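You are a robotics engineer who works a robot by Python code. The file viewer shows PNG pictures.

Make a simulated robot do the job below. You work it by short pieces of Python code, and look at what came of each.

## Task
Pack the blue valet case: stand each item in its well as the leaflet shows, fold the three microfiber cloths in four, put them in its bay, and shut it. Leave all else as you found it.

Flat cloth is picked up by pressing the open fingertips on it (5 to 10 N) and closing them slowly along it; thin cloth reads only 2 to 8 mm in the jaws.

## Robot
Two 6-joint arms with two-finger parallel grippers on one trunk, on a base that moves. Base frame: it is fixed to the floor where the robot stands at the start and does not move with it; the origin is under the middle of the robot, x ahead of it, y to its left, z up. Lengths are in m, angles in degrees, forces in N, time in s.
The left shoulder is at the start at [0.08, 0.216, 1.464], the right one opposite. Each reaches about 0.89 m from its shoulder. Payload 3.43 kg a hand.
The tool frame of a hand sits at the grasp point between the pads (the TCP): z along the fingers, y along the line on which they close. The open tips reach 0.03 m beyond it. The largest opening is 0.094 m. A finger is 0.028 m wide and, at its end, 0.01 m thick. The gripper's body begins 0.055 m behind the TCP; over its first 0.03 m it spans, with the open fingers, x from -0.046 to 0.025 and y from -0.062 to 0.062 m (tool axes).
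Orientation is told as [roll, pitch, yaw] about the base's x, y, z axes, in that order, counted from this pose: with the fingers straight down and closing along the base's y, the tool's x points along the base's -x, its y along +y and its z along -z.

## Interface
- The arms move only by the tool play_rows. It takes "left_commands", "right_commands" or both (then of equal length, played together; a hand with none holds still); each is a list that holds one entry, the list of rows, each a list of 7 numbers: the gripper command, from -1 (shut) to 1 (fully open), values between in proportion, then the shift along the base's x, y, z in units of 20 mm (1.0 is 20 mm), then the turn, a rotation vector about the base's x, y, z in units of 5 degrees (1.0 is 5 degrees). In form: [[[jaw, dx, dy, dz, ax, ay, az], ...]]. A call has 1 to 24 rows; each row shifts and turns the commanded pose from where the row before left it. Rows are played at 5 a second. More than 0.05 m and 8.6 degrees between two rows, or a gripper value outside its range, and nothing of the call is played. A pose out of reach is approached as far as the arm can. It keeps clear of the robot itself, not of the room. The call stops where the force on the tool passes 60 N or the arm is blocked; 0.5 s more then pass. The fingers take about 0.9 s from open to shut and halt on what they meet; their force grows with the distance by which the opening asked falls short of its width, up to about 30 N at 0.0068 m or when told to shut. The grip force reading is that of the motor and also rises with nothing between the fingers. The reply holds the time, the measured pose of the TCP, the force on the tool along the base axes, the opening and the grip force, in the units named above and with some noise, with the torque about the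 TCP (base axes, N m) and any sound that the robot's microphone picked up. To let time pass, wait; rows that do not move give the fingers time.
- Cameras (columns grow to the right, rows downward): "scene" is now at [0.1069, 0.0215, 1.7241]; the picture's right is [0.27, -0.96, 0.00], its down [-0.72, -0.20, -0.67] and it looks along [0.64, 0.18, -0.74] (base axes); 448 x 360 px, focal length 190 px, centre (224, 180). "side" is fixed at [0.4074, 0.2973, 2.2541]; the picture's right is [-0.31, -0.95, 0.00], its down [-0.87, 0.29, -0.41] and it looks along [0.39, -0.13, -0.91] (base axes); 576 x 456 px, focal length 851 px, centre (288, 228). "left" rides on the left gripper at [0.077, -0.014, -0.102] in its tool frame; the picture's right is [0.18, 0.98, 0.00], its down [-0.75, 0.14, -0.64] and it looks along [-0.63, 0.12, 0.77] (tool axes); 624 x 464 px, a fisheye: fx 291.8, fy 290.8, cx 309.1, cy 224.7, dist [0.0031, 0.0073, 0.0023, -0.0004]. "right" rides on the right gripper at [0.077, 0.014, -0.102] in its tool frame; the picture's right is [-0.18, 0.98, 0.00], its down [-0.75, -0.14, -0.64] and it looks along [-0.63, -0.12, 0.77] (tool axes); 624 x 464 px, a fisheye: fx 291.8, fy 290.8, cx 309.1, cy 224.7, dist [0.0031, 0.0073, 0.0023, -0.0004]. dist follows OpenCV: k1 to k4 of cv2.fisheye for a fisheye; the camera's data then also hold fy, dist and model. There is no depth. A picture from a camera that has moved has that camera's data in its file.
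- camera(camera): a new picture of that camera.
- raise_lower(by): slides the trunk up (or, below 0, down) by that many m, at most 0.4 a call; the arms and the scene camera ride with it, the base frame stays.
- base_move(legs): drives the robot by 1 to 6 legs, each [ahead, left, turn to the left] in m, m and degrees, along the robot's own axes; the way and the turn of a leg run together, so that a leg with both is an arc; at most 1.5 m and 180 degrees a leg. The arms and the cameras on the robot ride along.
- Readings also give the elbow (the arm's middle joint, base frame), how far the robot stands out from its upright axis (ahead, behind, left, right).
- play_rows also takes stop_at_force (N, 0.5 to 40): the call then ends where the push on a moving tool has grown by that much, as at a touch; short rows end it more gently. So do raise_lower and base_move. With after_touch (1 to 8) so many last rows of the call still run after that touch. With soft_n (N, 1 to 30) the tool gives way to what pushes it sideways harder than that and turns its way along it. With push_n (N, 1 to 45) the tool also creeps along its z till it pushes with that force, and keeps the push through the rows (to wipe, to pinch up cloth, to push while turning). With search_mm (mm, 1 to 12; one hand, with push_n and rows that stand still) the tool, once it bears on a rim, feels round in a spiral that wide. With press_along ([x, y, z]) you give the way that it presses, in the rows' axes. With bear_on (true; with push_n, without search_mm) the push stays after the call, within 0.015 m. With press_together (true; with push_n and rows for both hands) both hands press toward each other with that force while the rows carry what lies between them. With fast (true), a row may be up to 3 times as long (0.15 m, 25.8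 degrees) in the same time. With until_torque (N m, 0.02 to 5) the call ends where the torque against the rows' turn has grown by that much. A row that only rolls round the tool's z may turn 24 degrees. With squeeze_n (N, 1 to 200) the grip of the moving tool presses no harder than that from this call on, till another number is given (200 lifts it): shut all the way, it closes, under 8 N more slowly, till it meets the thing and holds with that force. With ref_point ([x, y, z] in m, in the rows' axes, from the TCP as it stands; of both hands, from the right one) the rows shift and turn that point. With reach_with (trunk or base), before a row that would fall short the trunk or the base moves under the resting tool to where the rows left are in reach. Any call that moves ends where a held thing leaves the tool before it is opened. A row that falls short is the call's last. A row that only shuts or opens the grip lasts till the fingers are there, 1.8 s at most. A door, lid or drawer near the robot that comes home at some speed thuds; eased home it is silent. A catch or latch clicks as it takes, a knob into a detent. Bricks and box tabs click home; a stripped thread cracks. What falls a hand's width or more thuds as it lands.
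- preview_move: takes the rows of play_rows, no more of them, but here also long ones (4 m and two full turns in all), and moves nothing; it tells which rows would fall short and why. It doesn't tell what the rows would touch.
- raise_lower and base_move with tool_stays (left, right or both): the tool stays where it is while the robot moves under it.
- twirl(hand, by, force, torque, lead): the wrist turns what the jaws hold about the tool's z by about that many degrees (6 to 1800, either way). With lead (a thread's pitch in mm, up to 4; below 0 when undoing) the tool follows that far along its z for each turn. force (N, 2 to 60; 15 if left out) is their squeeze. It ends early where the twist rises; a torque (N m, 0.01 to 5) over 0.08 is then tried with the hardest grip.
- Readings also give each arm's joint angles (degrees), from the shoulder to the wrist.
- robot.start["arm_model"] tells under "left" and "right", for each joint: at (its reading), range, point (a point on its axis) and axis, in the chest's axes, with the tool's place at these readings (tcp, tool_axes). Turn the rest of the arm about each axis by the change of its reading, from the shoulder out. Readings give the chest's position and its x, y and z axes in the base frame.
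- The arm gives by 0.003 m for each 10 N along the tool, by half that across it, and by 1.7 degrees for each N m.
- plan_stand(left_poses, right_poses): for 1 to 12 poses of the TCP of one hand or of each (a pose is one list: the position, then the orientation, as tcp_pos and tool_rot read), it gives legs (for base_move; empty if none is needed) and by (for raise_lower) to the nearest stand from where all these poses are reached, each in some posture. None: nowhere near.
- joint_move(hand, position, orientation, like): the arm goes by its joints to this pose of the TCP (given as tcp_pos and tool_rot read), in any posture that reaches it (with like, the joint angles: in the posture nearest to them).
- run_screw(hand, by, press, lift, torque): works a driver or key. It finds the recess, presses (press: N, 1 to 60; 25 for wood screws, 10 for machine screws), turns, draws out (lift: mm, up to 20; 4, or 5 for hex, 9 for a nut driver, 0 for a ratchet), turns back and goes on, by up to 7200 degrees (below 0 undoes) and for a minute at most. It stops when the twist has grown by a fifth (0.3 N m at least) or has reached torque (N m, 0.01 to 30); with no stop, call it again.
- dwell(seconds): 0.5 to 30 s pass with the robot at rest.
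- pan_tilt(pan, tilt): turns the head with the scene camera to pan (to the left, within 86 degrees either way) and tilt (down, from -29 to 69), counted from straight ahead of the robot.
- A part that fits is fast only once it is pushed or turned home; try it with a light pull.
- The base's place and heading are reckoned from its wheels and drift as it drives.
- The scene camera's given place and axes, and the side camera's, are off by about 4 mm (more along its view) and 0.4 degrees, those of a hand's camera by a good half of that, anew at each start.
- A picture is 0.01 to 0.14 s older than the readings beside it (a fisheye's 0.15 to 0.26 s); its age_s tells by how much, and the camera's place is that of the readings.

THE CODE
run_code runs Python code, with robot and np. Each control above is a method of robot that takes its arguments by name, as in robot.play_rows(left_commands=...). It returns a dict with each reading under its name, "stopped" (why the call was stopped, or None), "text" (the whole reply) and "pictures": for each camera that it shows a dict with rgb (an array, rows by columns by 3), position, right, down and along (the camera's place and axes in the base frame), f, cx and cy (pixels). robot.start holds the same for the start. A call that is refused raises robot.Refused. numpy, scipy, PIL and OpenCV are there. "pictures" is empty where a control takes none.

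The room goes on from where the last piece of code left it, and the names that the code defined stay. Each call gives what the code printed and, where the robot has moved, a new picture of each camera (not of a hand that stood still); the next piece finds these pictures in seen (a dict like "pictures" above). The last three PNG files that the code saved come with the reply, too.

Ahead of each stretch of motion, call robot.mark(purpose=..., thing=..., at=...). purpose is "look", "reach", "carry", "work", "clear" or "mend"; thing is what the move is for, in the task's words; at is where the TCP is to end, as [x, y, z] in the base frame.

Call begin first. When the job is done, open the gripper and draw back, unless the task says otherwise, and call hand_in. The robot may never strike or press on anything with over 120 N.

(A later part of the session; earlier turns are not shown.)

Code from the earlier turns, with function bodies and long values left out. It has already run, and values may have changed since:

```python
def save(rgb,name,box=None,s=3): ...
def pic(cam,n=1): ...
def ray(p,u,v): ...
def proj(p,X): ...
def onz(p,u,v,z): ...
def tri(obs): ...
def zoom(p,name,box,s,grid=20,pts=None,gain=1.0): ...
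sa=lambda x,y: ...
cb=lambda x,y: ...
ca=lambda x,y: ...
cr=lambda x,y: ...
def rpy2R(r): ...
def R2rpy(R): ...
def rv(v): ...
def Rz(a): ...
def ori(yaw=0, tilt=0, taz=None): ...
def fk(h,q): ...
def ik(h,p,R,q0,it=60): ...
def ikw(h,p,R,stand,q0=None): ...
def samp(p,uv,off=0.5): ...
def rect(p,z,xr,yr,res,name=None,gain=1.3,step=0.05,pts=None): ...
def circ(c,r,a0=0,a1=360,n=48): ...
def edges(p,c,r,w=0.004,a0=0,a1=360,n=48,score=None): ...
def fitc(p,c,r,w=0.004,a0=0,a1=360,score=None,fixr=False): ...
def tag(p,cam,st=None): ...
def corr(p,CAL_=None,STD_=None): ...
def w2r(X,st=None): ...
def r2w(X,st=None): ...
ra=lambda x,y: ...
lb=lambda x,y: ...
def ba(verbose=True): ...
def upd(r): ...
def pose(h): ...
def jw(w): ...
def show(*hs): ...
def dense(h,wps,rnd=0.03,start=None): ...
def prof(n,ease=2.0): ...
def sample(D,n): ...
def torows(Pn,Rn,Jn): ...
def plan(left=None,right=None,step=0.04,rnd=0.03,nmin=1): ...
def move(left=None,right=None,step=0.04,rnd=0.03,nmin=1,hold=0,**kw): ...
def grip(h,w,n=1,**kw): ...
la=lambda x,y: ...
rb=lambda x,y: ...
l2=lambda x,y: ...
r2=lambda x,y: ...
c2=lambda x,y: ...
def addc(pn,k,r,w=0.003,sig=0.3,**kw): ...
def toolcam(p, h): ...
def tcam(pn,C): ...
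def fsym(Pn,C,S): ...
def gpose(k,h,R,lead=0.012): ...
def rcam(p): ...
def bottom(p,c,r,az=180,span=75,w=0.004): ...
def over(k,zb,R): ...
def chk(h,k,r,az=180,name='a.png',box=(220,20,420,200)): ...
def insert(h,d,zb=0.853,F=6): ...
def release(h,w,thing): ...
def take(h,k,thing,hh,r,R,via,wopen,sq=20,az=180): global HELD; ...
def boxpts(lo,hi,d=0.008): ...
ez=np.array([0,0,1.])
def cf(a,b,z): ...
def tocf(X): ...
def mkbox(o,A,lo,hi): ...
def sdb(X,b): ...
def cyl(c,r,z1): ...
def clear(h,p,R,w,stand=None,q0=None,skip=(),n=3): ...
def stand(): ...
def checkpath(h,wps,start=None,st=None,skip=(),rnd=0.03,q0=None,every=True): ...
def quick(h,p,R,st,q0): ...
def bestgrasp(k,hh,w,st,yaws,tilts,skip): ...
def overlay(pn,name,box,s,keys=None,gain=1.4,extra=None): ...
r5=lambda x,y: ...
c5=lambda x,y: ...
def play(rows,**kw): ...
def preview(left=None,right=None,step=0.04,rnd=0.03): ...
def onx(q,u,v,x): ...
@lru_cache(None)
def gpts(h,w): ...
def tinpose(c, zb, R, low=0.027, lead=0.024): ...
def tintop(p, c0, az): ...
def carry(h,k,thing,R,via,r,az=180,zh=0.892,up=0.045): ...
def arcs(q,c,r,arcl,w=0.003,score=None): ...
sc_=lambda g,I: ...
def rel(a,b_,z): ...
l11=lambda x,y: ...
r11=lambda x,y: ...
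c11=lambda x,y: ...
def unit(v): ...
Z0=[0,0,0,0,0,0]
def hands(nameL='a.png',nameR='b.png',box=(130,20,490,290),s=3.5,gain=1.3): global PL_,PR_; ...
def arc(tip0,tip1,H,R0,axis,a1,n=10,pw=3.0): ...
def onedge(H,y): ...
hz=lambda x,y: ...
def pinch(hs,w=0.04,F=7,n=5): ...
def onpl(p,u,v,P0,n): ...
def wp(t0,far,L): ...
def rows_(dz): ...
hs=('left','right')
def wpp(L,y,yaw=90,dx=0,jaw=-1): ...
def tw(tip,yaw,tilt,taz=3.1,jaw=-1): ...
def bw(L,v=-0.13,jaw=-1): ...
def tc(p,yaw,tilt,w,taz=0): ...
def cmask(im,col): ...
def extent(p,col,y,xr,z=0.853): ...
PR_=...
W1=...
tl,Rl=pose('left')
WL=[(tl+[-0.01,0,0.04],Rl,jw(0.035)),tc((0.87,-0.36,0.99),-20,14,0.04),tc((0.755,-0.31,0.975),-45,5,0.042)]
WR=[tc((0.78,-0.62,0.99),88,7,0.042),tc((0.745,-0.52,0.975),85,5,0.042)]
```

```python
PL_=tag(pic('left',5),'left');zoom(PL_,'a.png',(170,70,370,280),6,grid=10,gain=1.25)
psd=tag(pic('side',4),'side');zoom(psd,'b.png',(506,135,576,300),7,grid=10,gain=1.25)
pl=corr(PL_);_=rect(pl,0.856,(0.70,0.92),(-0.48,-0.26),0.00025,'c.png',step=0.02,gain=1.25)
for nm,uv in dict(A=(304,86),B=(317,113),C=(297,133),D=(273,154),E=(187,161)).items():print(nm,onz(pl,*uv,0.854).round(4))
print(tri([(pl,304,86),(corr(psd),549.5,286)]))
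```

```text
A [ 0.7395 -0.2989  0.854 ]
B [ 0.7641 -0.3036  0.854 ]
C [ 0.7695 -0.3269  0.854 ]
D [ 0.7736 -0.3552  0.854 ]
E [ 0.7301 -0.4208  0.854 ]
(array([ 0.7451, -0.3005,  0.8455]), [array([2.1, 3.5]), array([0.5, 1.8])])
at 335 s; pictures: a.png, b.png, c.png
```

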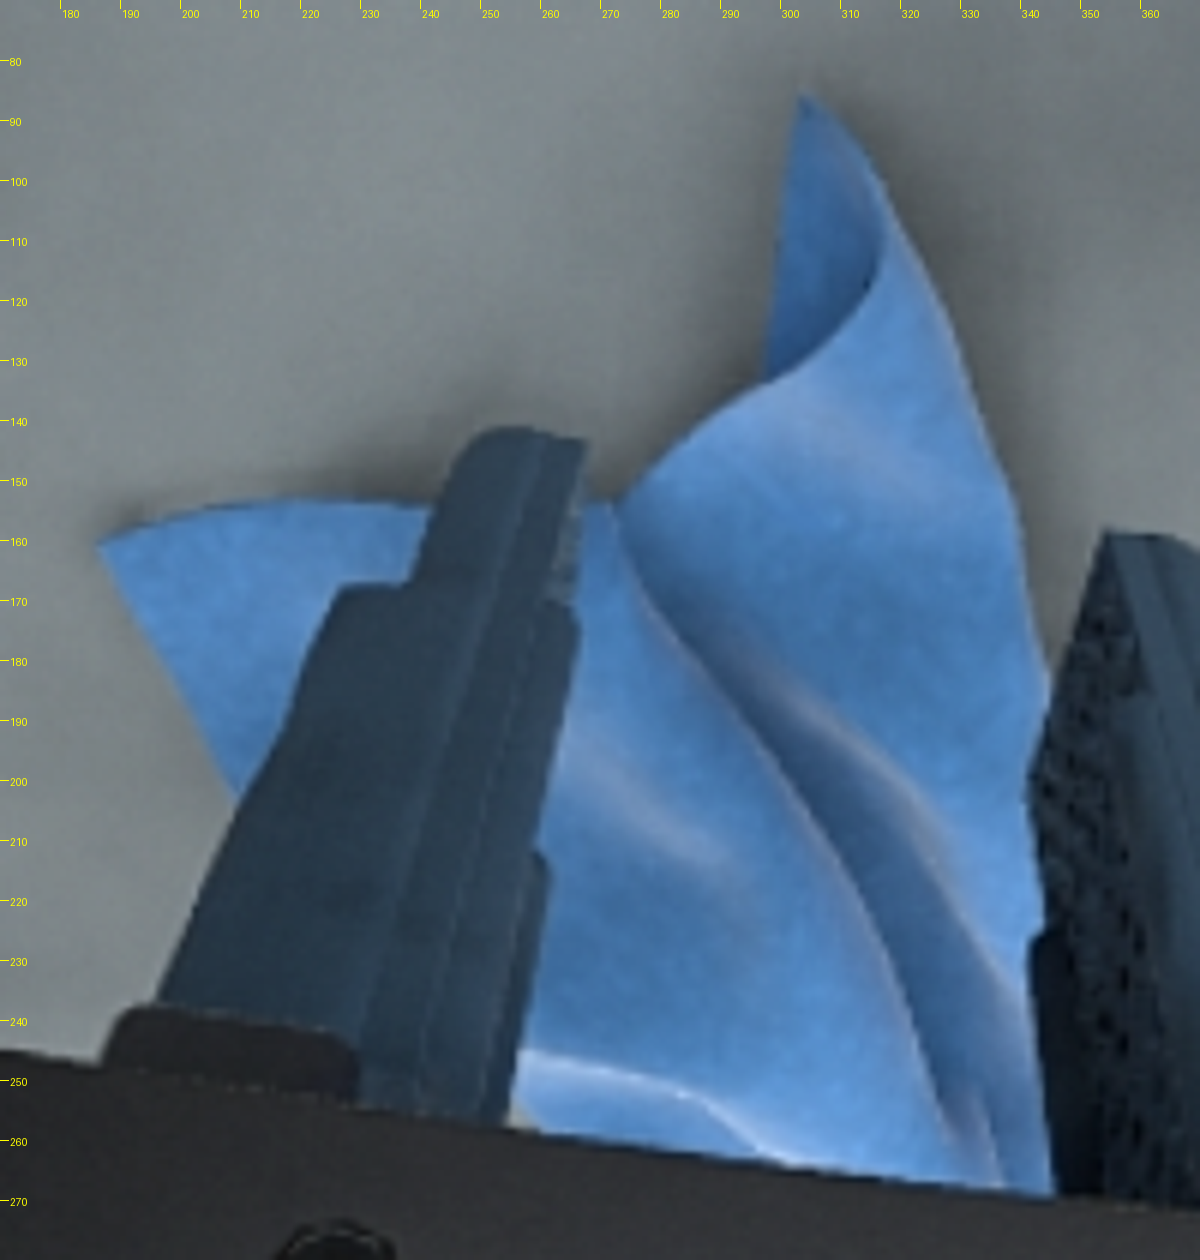

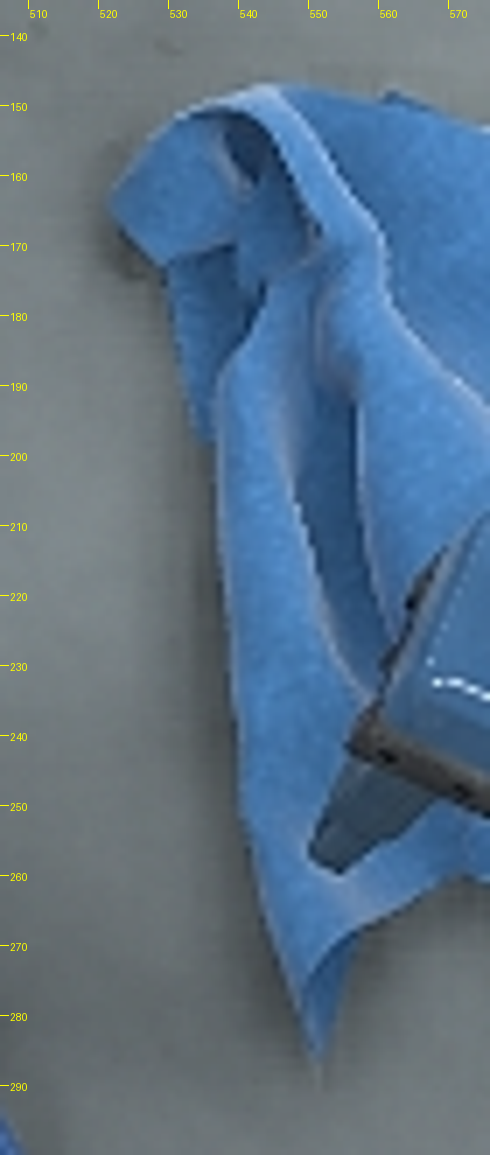

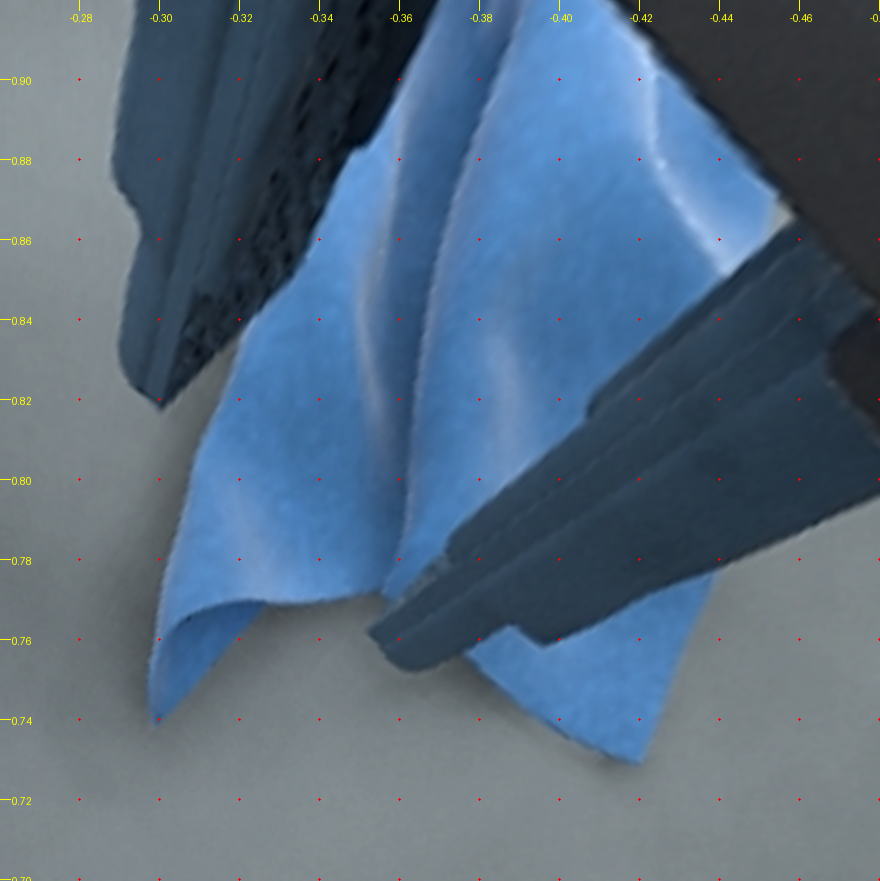

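```python
pl=rcam(PL_);A=onz(pl,304,86,0.854);E=onz(pl,187,161,0.854);print(A,E)
def dirv(a):return np.array([np.cos(np.radians(a)),np.sin(np.radians(a)),0])
gL=A+dirv(-26)*0.031;gL[2]=0.8825;RL=ori(-24,0)
WL=[(gL+ez*0.04,RL,jw(0.046)),(gL,RL,jw(0.046))]
robot.mark(purpose='mend',thing='blue microfiber cloth',at=list(gL))
r=move(WL,step=0.02,rnd=0.015);show('left')
r=play({'left':[[jw(0.046)]+Z0]*3},push_n=6)
r=play({'left':[[jw(w)]+Z0 for w in (0.032,0.018,0.0)]});show('left')
hands(box=(130,20,490,290),s=3,gain=1.2)
```

```text
[ 0.7408 -0.2972  0.854 ] [ 0.7315 -0.4191  0.854 ]
t 337.8 stopped None base [0.3323, -0.4003, 3.5] chest [0.3342, -0.4007, 1.4628]
  left [0.7686, -0.3106, 0.8829] [0.0, 0.1, -23.9] F [1.4, 0.1, 0.2] T [-0.05, 0.26, -0.03] w 0.045 0.1 q [-22.8, 5.3, 0.0, 88.2, 0.0, -93.6, -4.4]
t 341.0 stopped None base [0.3323, -0.4003, 3.5] chest [0.3338, -0.4008, 1.4628]
  left [0.7684, -0.3112, 0.8794] [0.0, 0.1, -23.9] F [1.6, -2.0, 4.3] T [0.37, 0.23, 0.03] w 0.0025 29.7 q [-22.9, 5.4, 0.0, 87.4, 0.0, -93.0, -4.3]
at 341 s; pictures: scene, left, side, a.png, b.png
```

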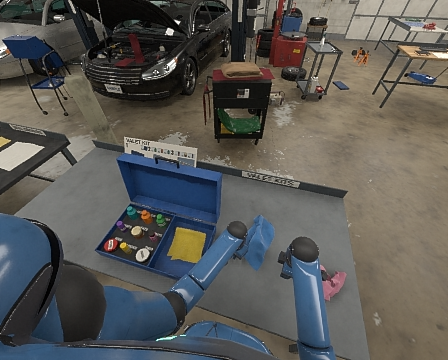

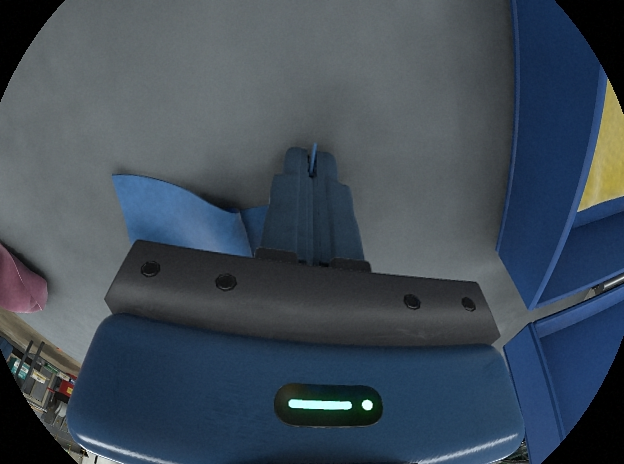

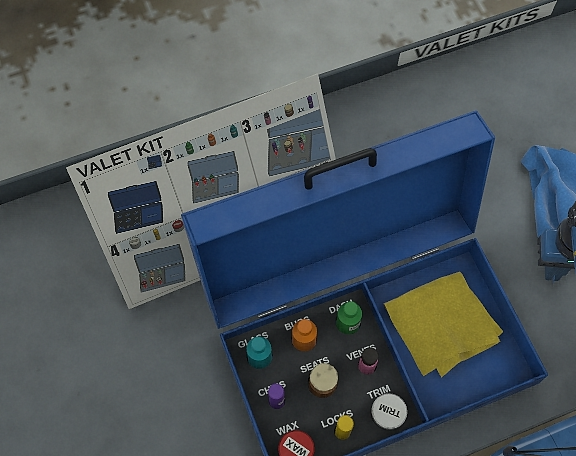

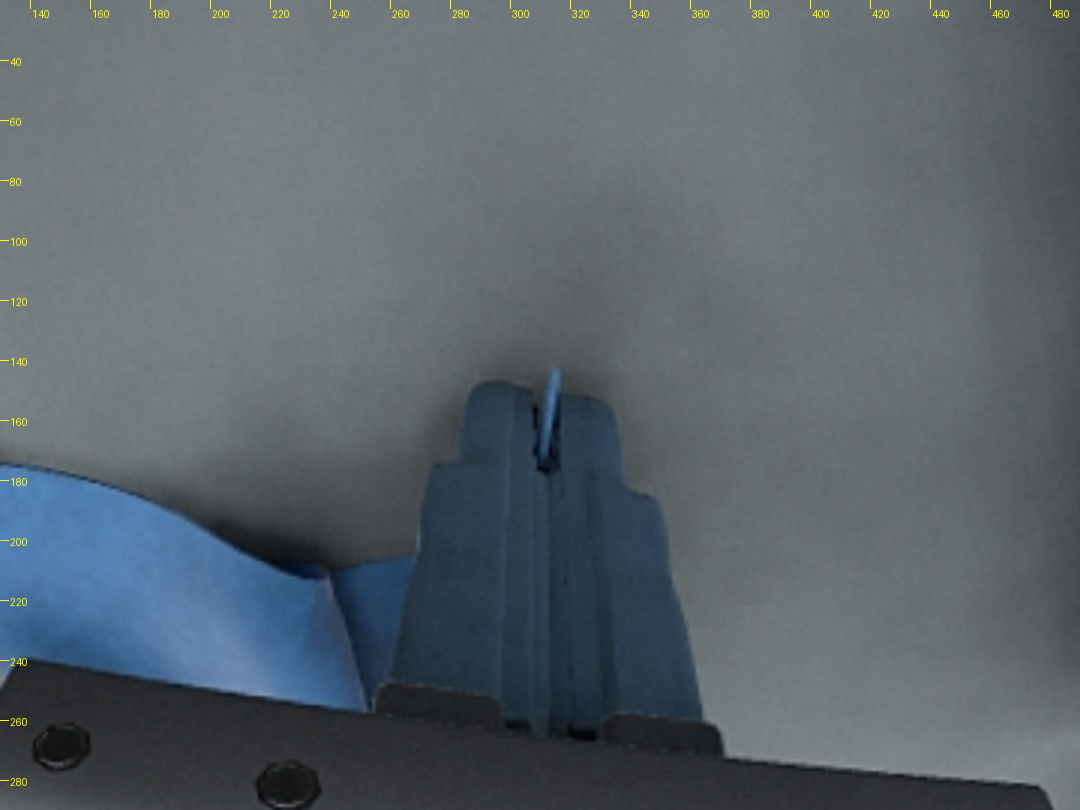

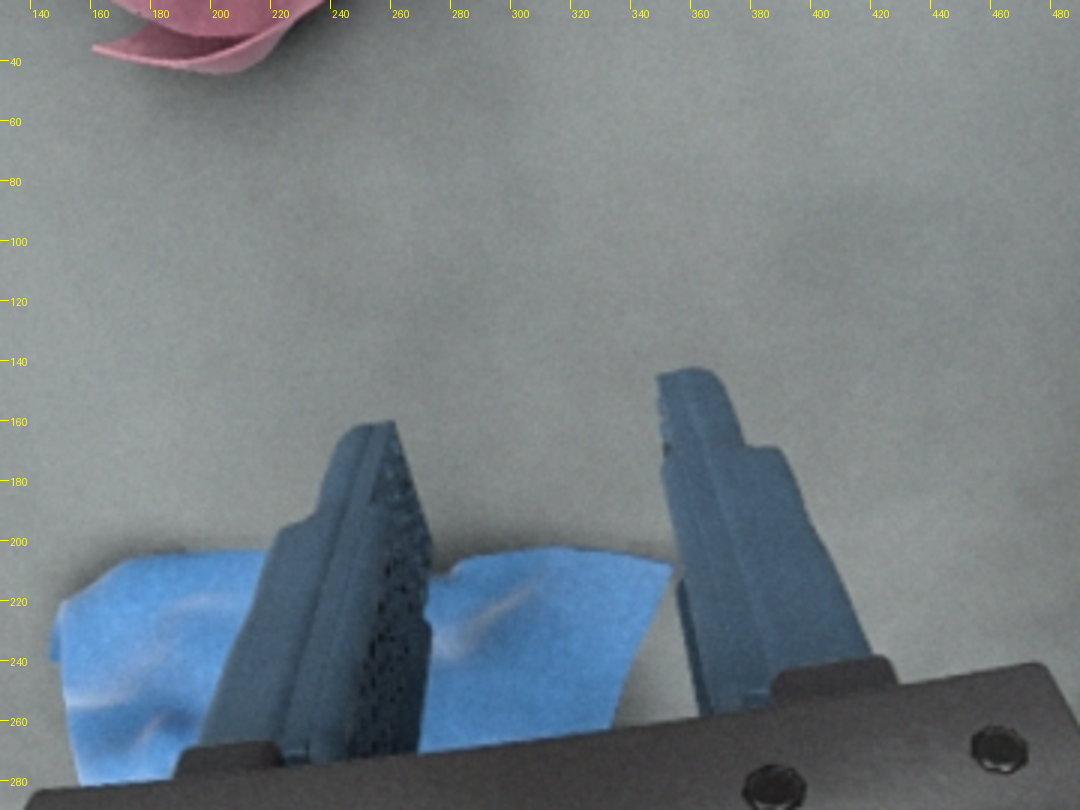

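```python
gR=E+dirv(18)*0.035;gR[2]=0.8825;RR_=ori(18,0)
WL=[tc((0.768,-0.305,0.895),-28,0,0),tc((0.765,-0.262,0.905),-45,0,0)]
WR=[tc((0.755,-0.47,0.96),45,2,0.044),(gR+[0,-0.008,0.035],RR_,jw(0.044))]
checkpath('left',WL,skip=('table',))
if preview(WL,WR):
    robot.mark(purpose='mend',thing='blue microfiber cloth',at=list(gR))
    r=move(WL,WR,step=0.03,rnd=0.02);show(*hs);hands(box=(130,20,490,290),s=3,gain=1.2)
    p=rcam(PR_);_=rect(p,0.855,(0.70,0.86),(-0.48,-0.32),0.0002,'c.png',step=0.02,gain=1.2)
```

```text
n 5 max ik err 0.0001 end q [-16.   3.   0.  95.  -0. -98. -32.] max|q6| 98.0 max dq 8.0
   ((0.047, 'fing', 'wallR'), 5, array([ 0.765, -0.262,  0.905]), array([-16.,   3.,   0.,  95.,  -0., -98., -32.]), np.float64(0.0001))
   ((0.056, 'body', 'wallR'), 3, array([ 0.766, -0.279,  0.901]), array([-19.,   4.,   0.,  94.,  -0., -97., -23.]), np.float64(0.0))
every row is in reach
t 344.1 stopped None base [0.3323, -0.4003, 3.5] chest [0.3342, -0.4005, 1.4628]
  left [0.7649, -0.2614, 0.904] [0.0, -0.1, -44.9] F [1.1, 1.5, -0.9] T [-0.22, 0.16, 0.0] w 0.0025 29.2 q [-15.9, 2.4, 0.0, 95.4, 0.0, -97.8, -32.4]
  right [0.7652, -0.4158, 0.9175] [-0.3, 0.3, 18.0] F [-0.3, -2.2, 0.3] T [0.24, -0.18, 0.18] w 0.0432 0.1 q [-26.7, 5.7, 0.0, 93.9, -0.2, -100.0, 12.1]
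at 344 s; pictures: scene, right, left, side, a.png, b.png, c.png
```

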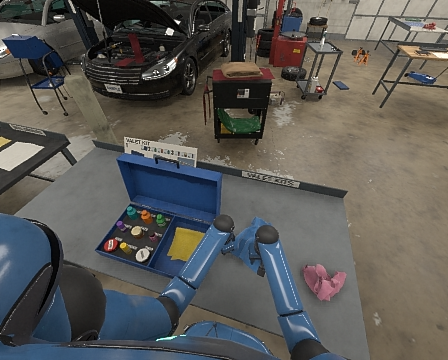

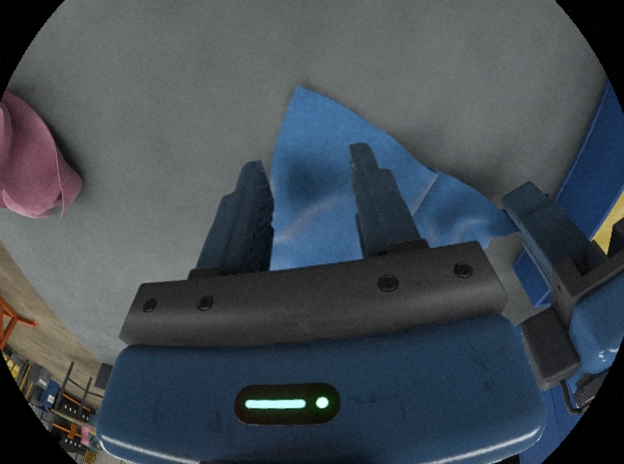

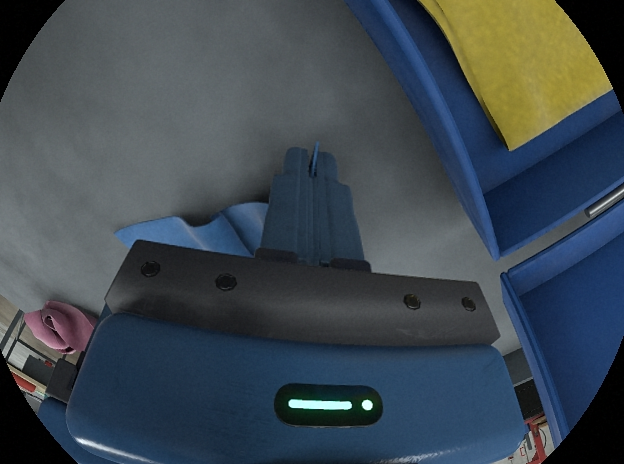

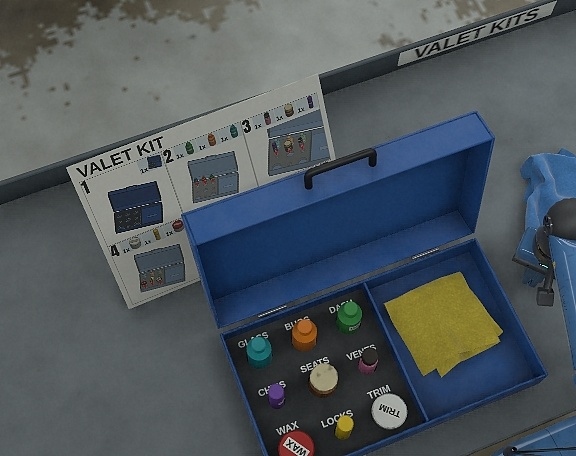

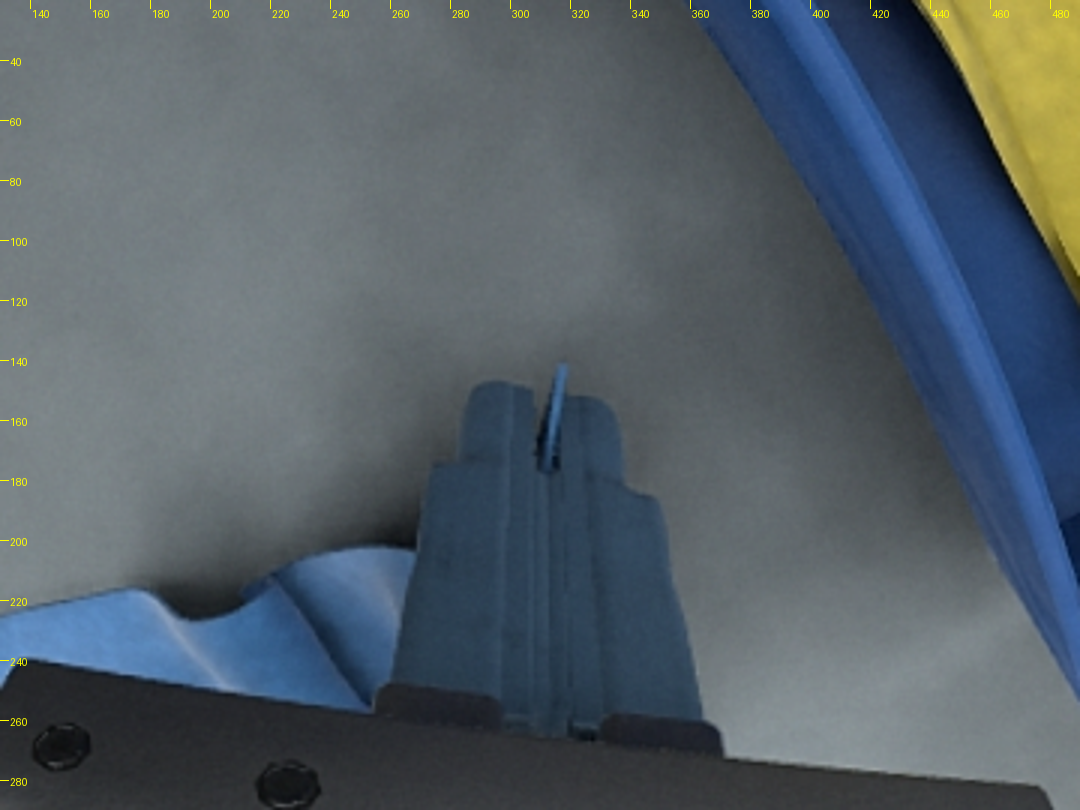

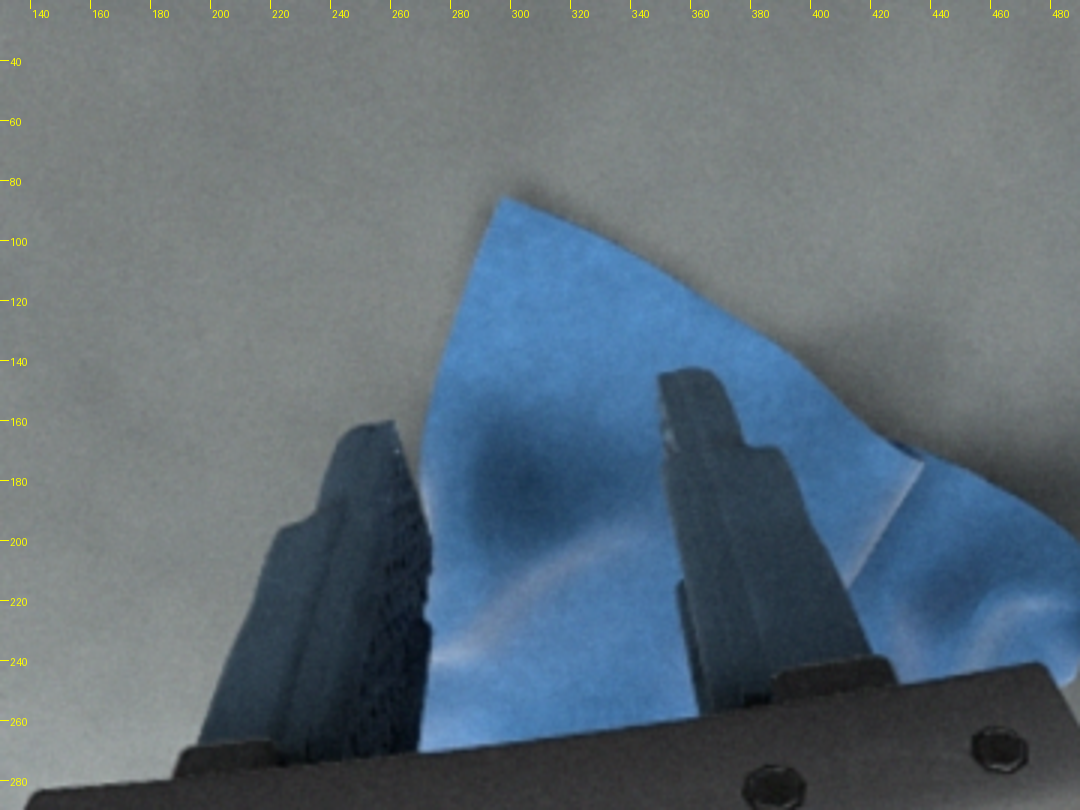

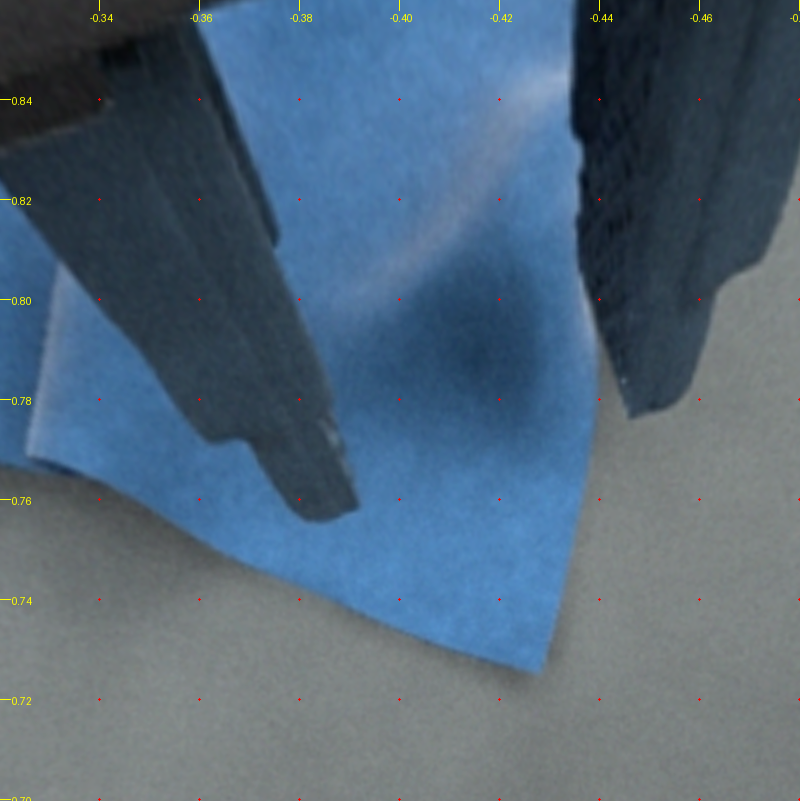

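```python
gR=np.array([0.7255,-0.428,0.8825])+dirv(30)*0.035;RR_=ori(30,0)
r=move(None,[(gR+ez*0.012,RR_,jw(0.042)),(gR,RR_,jw(0.042))],step=0.015,rnd=0.008)
r=play({'right':[[jw(0.042)]+Z0]*3},push_n=7)
r=play({'right':[[jw(w)]+Z0 for w in (0.03,0.018,0.0)]});show(*hs)
hands(box=(130,20,490,290),s=3,gain=1.2)
def cw(L,yc,half,yaw):
    return [tw((x,yc+half_,z),-yw,t,0) for (x,z,t,half_,yw) in L],[tw((x,yc-half_,z),yw,t,0) for (x,z,t,half_,yw) in L]
WL=[tw((0.77,-0.275,0.92),-48,3,0),tw((0.82,-0.30,1.02),-55,17,0),tw((0.88,-0.31,1.11),-55,28,0),tw((0.905,-0.31,1.135),-55,31,0)]
WR=[tw((0.765,-0.44,0.90),38,3,0),tw((0.82,-0.505,1.02),52,17,0),tw((0.88,-0.535,1.11),55,28,0),tw((0.905,-0.538,1.135),55,31,0)]
checkpath('left',WL,skip=('table',));preview(WL,WR)
```

```text
t 349.9 stopped None base [0.3323, -0.4003, 3.5] chest [0.3336, -0.4005, 1.4628]
  left [0.7645, -0.2615, 0.9041] [0.1, -0.1, -44.9] F [1.0, 0.9, -1.0] T [-0.14, 0.15, 0.03] w 0.0025 28.9 q [-15.9, 2.4, 0.0, 95.4, 0.0, -97.8, -32.4]
  right [0.7561, -0.4104, 0.8815] [0.1, -0.4, 29.8] F [-0.6, -0.5, 5.7] T [0.23, -0.2, 0.13] w 0.002 23.7 q [-27.9, 4.5, 0.0, 88.9, 0.1, -93.0, 1.5]
n 14 max ik err 0.0001 end q [ -22.   20.    0.  116.  -10. -106.  -42.] max|q6| 107.0 max dq 4.0
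   ((0.046, 'fing', 'wallR'), 0, array([ 0.764, -0.262,  0.904]), array([-16.,   3.,   0.,  95.,  -0., -98., -32.]), np.float64(0.0))
   ((0.087, 'body', 'lid'), 11, array([ 0.857, -0.308,  1.123]), array([ -23.,   15.,    0.,  117.,   -9., -107.,  -40.]), np.float64(0.0))
every row is in reach
at 350 s; pictures: scene, right, side, a.png, b.png
```

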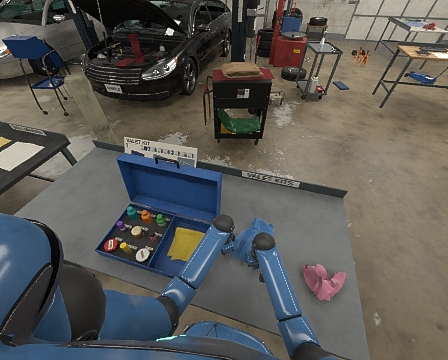

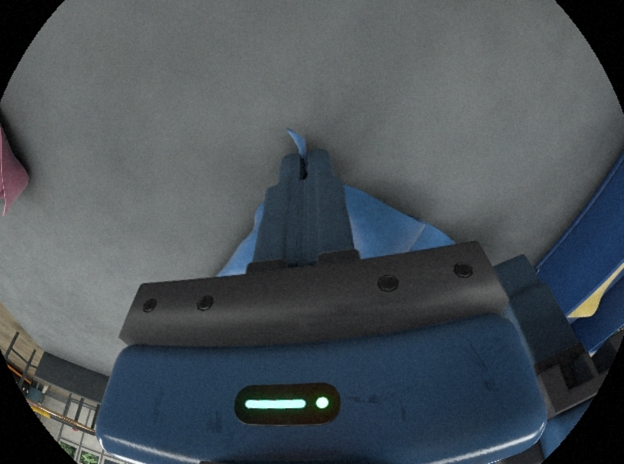

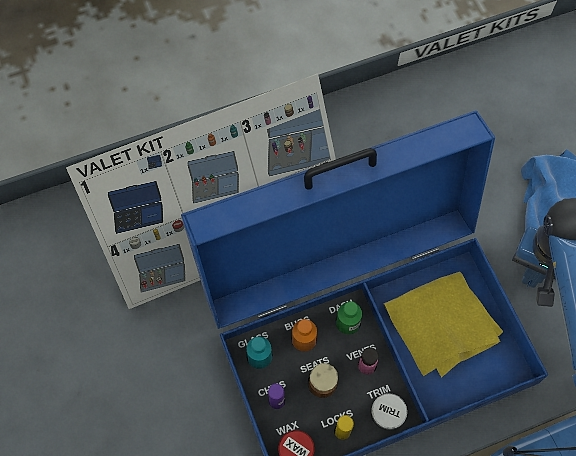

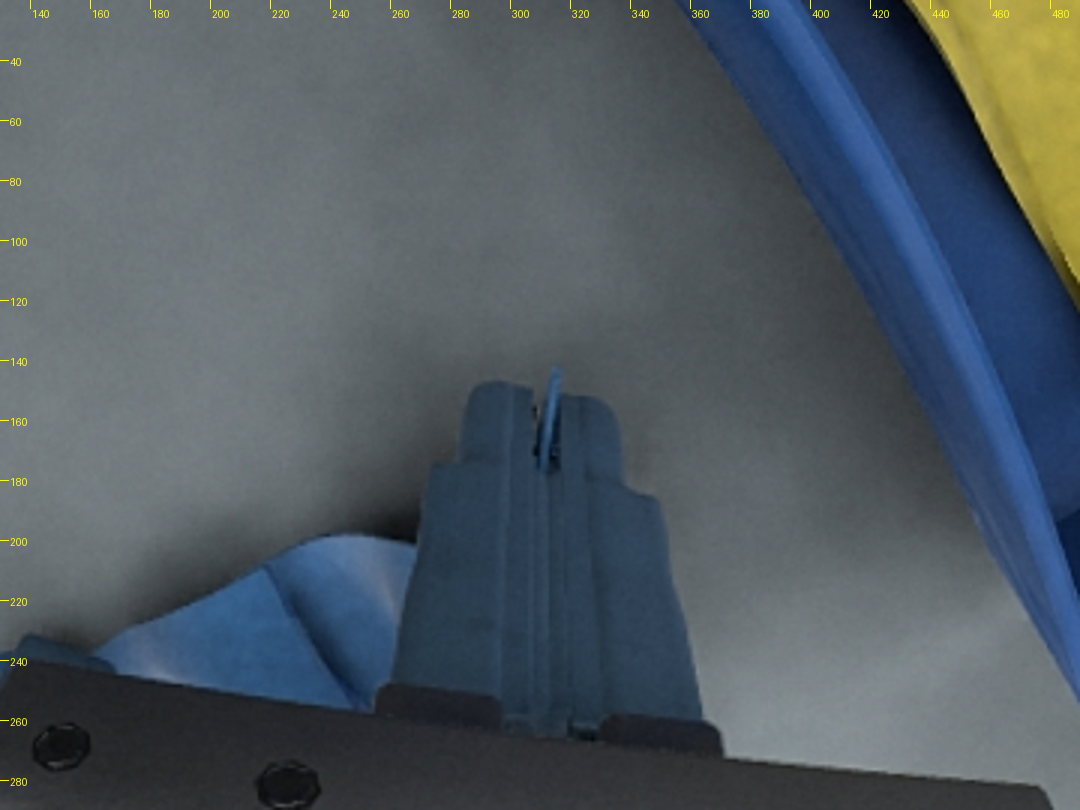

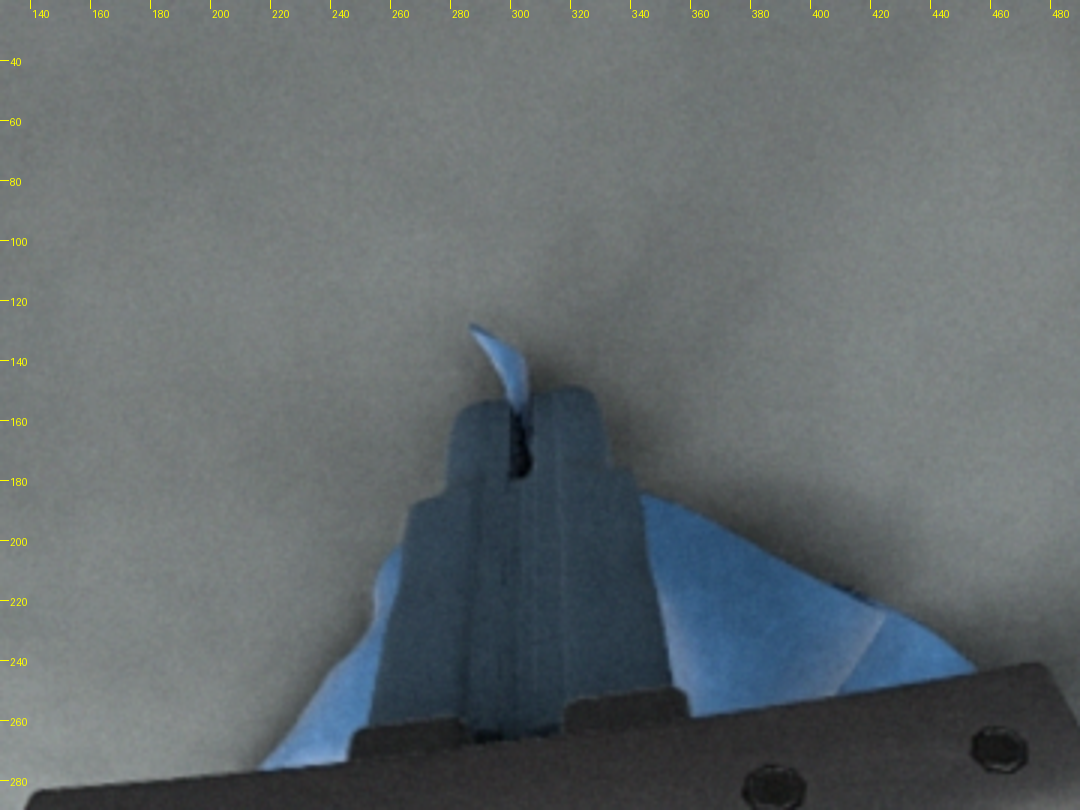

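```python
robot.mark(purpose='mend',thing='blue microfiber cloth',at=list(WL[-1][0]))
r=move(WL,WR,step=0.03,rnd=0.03);show(*hs)
sc=tag(pic('scene',3),'scene');zoom(sc,'c.png',(200,170,330,290),8,gain=1.2)
hands(box=(60,0,560,300),s=2.4,gain=1.1)
```

```text
t 353.2 stopped None base [0.3323, -0.4003, 3.5] chest [0.3342, -0.4007, 1.4628]
  left [0.89, -0.3131, 1.1604] [26.0, -17.4, -59.6] F [-0.3, -10.6, -0.6] T [0.22, 0.29, 0.15] w 0.0025 29.8 q [-22.1, 19.7, 0.0, 116.2, -9.3, -105.9, -41.8]
  right [0.8894, -0.5357, 1.1597] [-25.9, -17.5, 59.0] F [-1.2, 7.9, 0.5] T [0.39, -0.18, 0.11] w 0.002 24.2 q [-8.4, 14.7, 0.0, 124.0, -5.9, -108.2, -46.6]
at 354 s; pictures: scene, right, left, side, c.png, a.png, b.png
```

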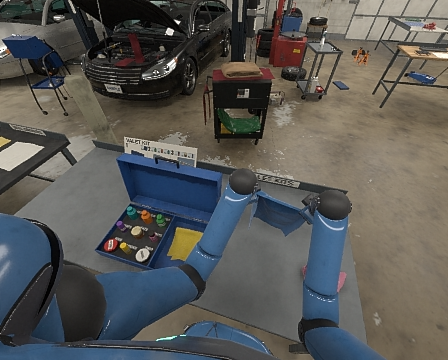

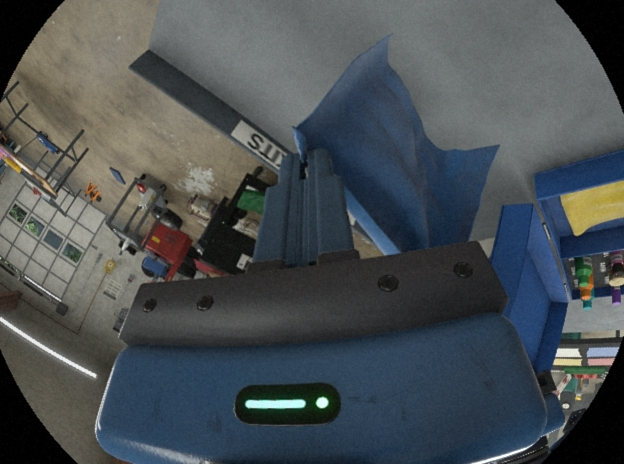

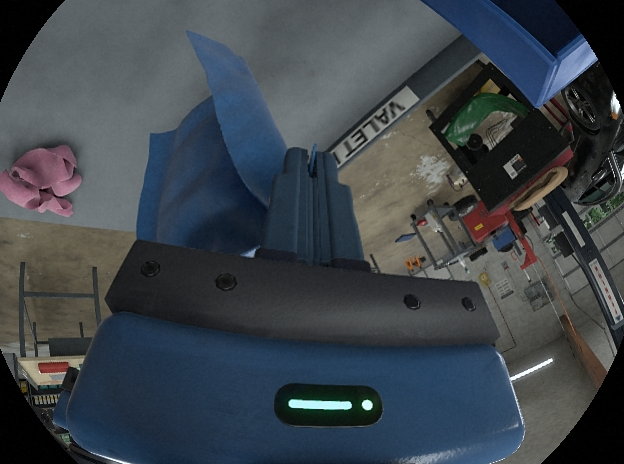

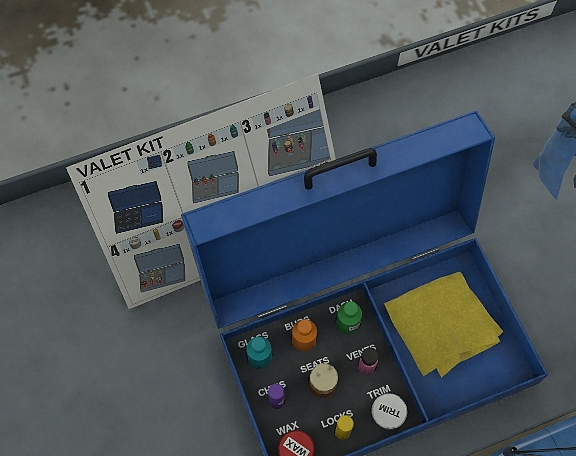

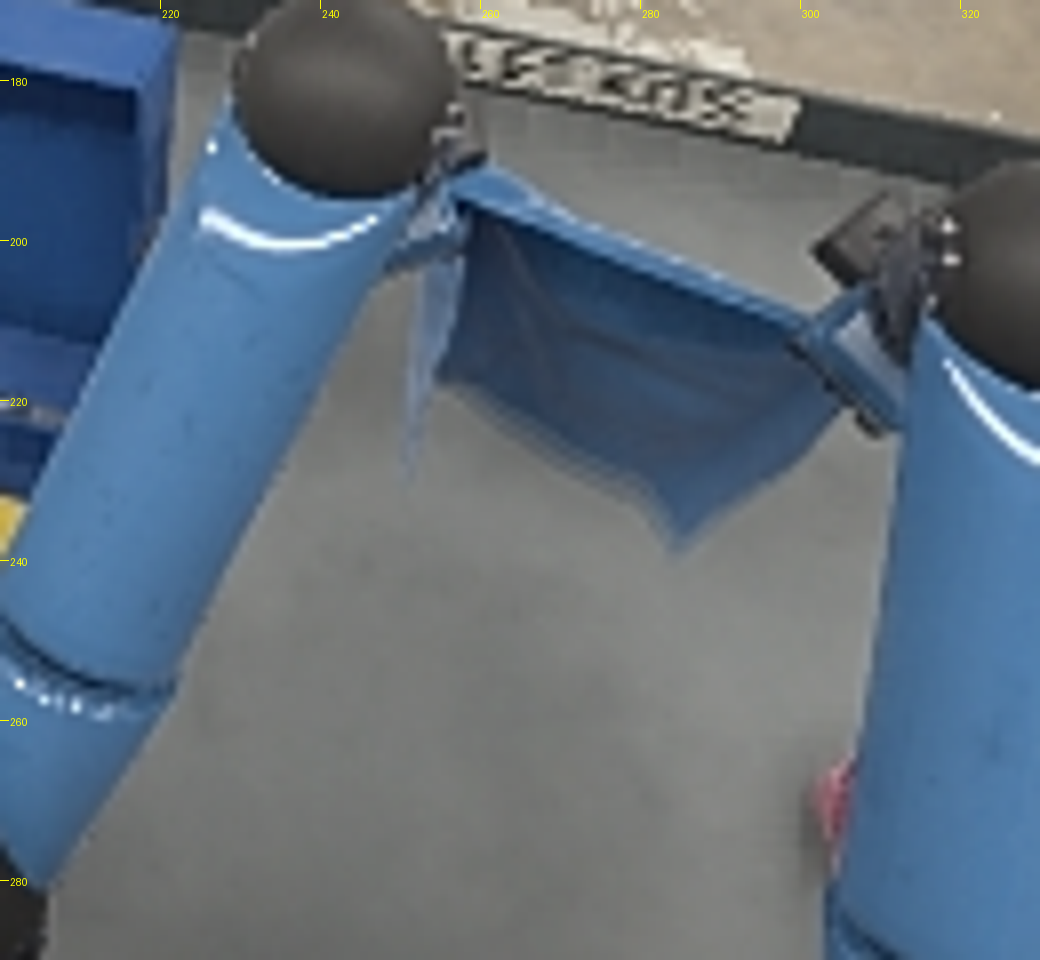

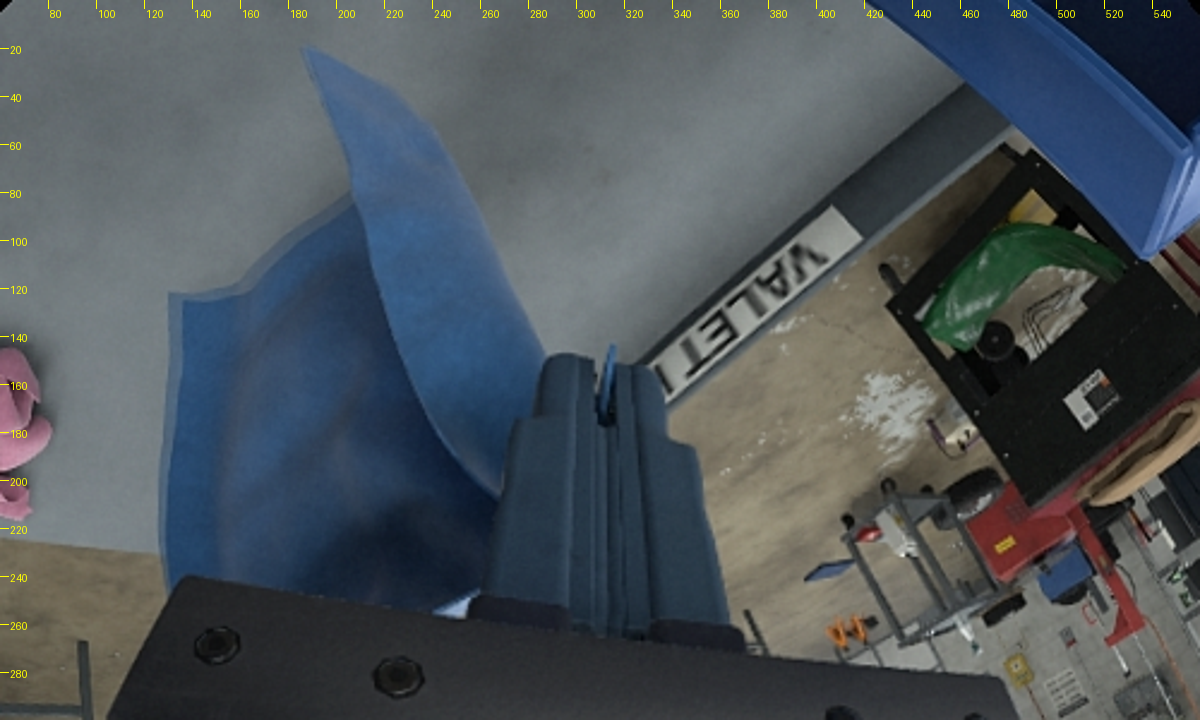

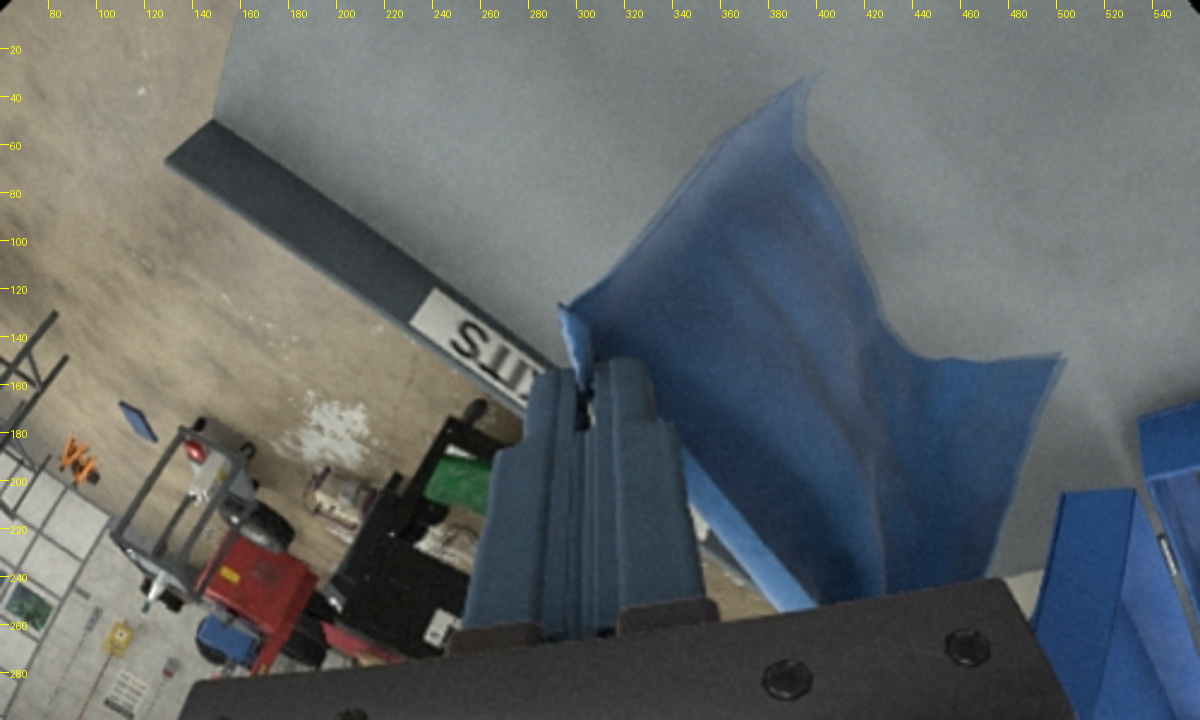

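```python
L=[(0.83,1.135,32,0.109,57),(0.765,1.125,33,0.109,62),(0.775,1.095,29,0.109,68),(0.84,1.04,24,0.108,75),(0.915,0.965,18,0.107,85),(0.975,0.895,16,0.106,90),(1.0,0.868,16,0.106,90)]
WL,WR=cw(L,-0.424,0,0)
checkpath('left',WL,skip=('table',))
if preview(WL,WR):
    robot.mark(purpose='mend',thing='blue microfiber cloth',at=list(WL[-1][0]))
    r=move(WL,WR,step=0.025,rnd=0.02);show(*hs)
    sc=tag(pic('scene',4),'scene');_=rect(corr(sc),0.853,(0.65,1.1),(-0.62,-0.2),0.0005,'c.png',gain=1.2)
    hands(box=(60,0,624,300),s=2.2,gain=1.1)
```

```text
n 25 max ik err 0.0001 end q [-18.  37.   0.  40.  -4. -62. -74.] max|q6| 110.0 max dq 9.0
   ((0.027, 'cam', 'lid'), 19, array([ 0.919, -0.317,  0.979]), array([-20.,  20.,   0.,  84.,  -5., -87., -70.]), np.float64(0.0))
   ((0.094, 'body', 'lid'), 0, array([ 0.89 , -0.313,  1.16 ]), array([ -22.,   20.,    0.,  116.,   -9., -106.,  -42.]), np.float64(0.0))
   ((0.116, 'fing', 'lid'), 3, array([ 0.84 , -0.314,  1.16 ]), array([ -25.,   14.,    0.,  125.,  -12., -109.,  -41.]), np.float64(0.0))
every row is in reach
t 362.4 stopped None base [0.3323, -0.4003, 3.5] chest [0.3341, -0.4006, 1.4628]
  left [0.9918, -0.3157, 0.8983] [16.5, 0.3, -89.7] F [2.1, -4.3, -1.8] T [0.25, 0.52, 0.16] w 0.0022 28.9 q [-17.7, 36.5, 0.0, 42.2, -5.0, -62.8, -73.7]
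  right [0.9915, -0.5322, 0.897] [-16.2, 0.3, 90.1] F [-0.8, 0.8, 0.6] T [0.3, -0.21, 0.17] w 0.002 24.6 q [-5.6, 27.7, 0.0, 57.3, -2.9, -69.0, -80.5]
at 362 s; pictures: scene, right, left, side, c.png, a.png, b.png
```

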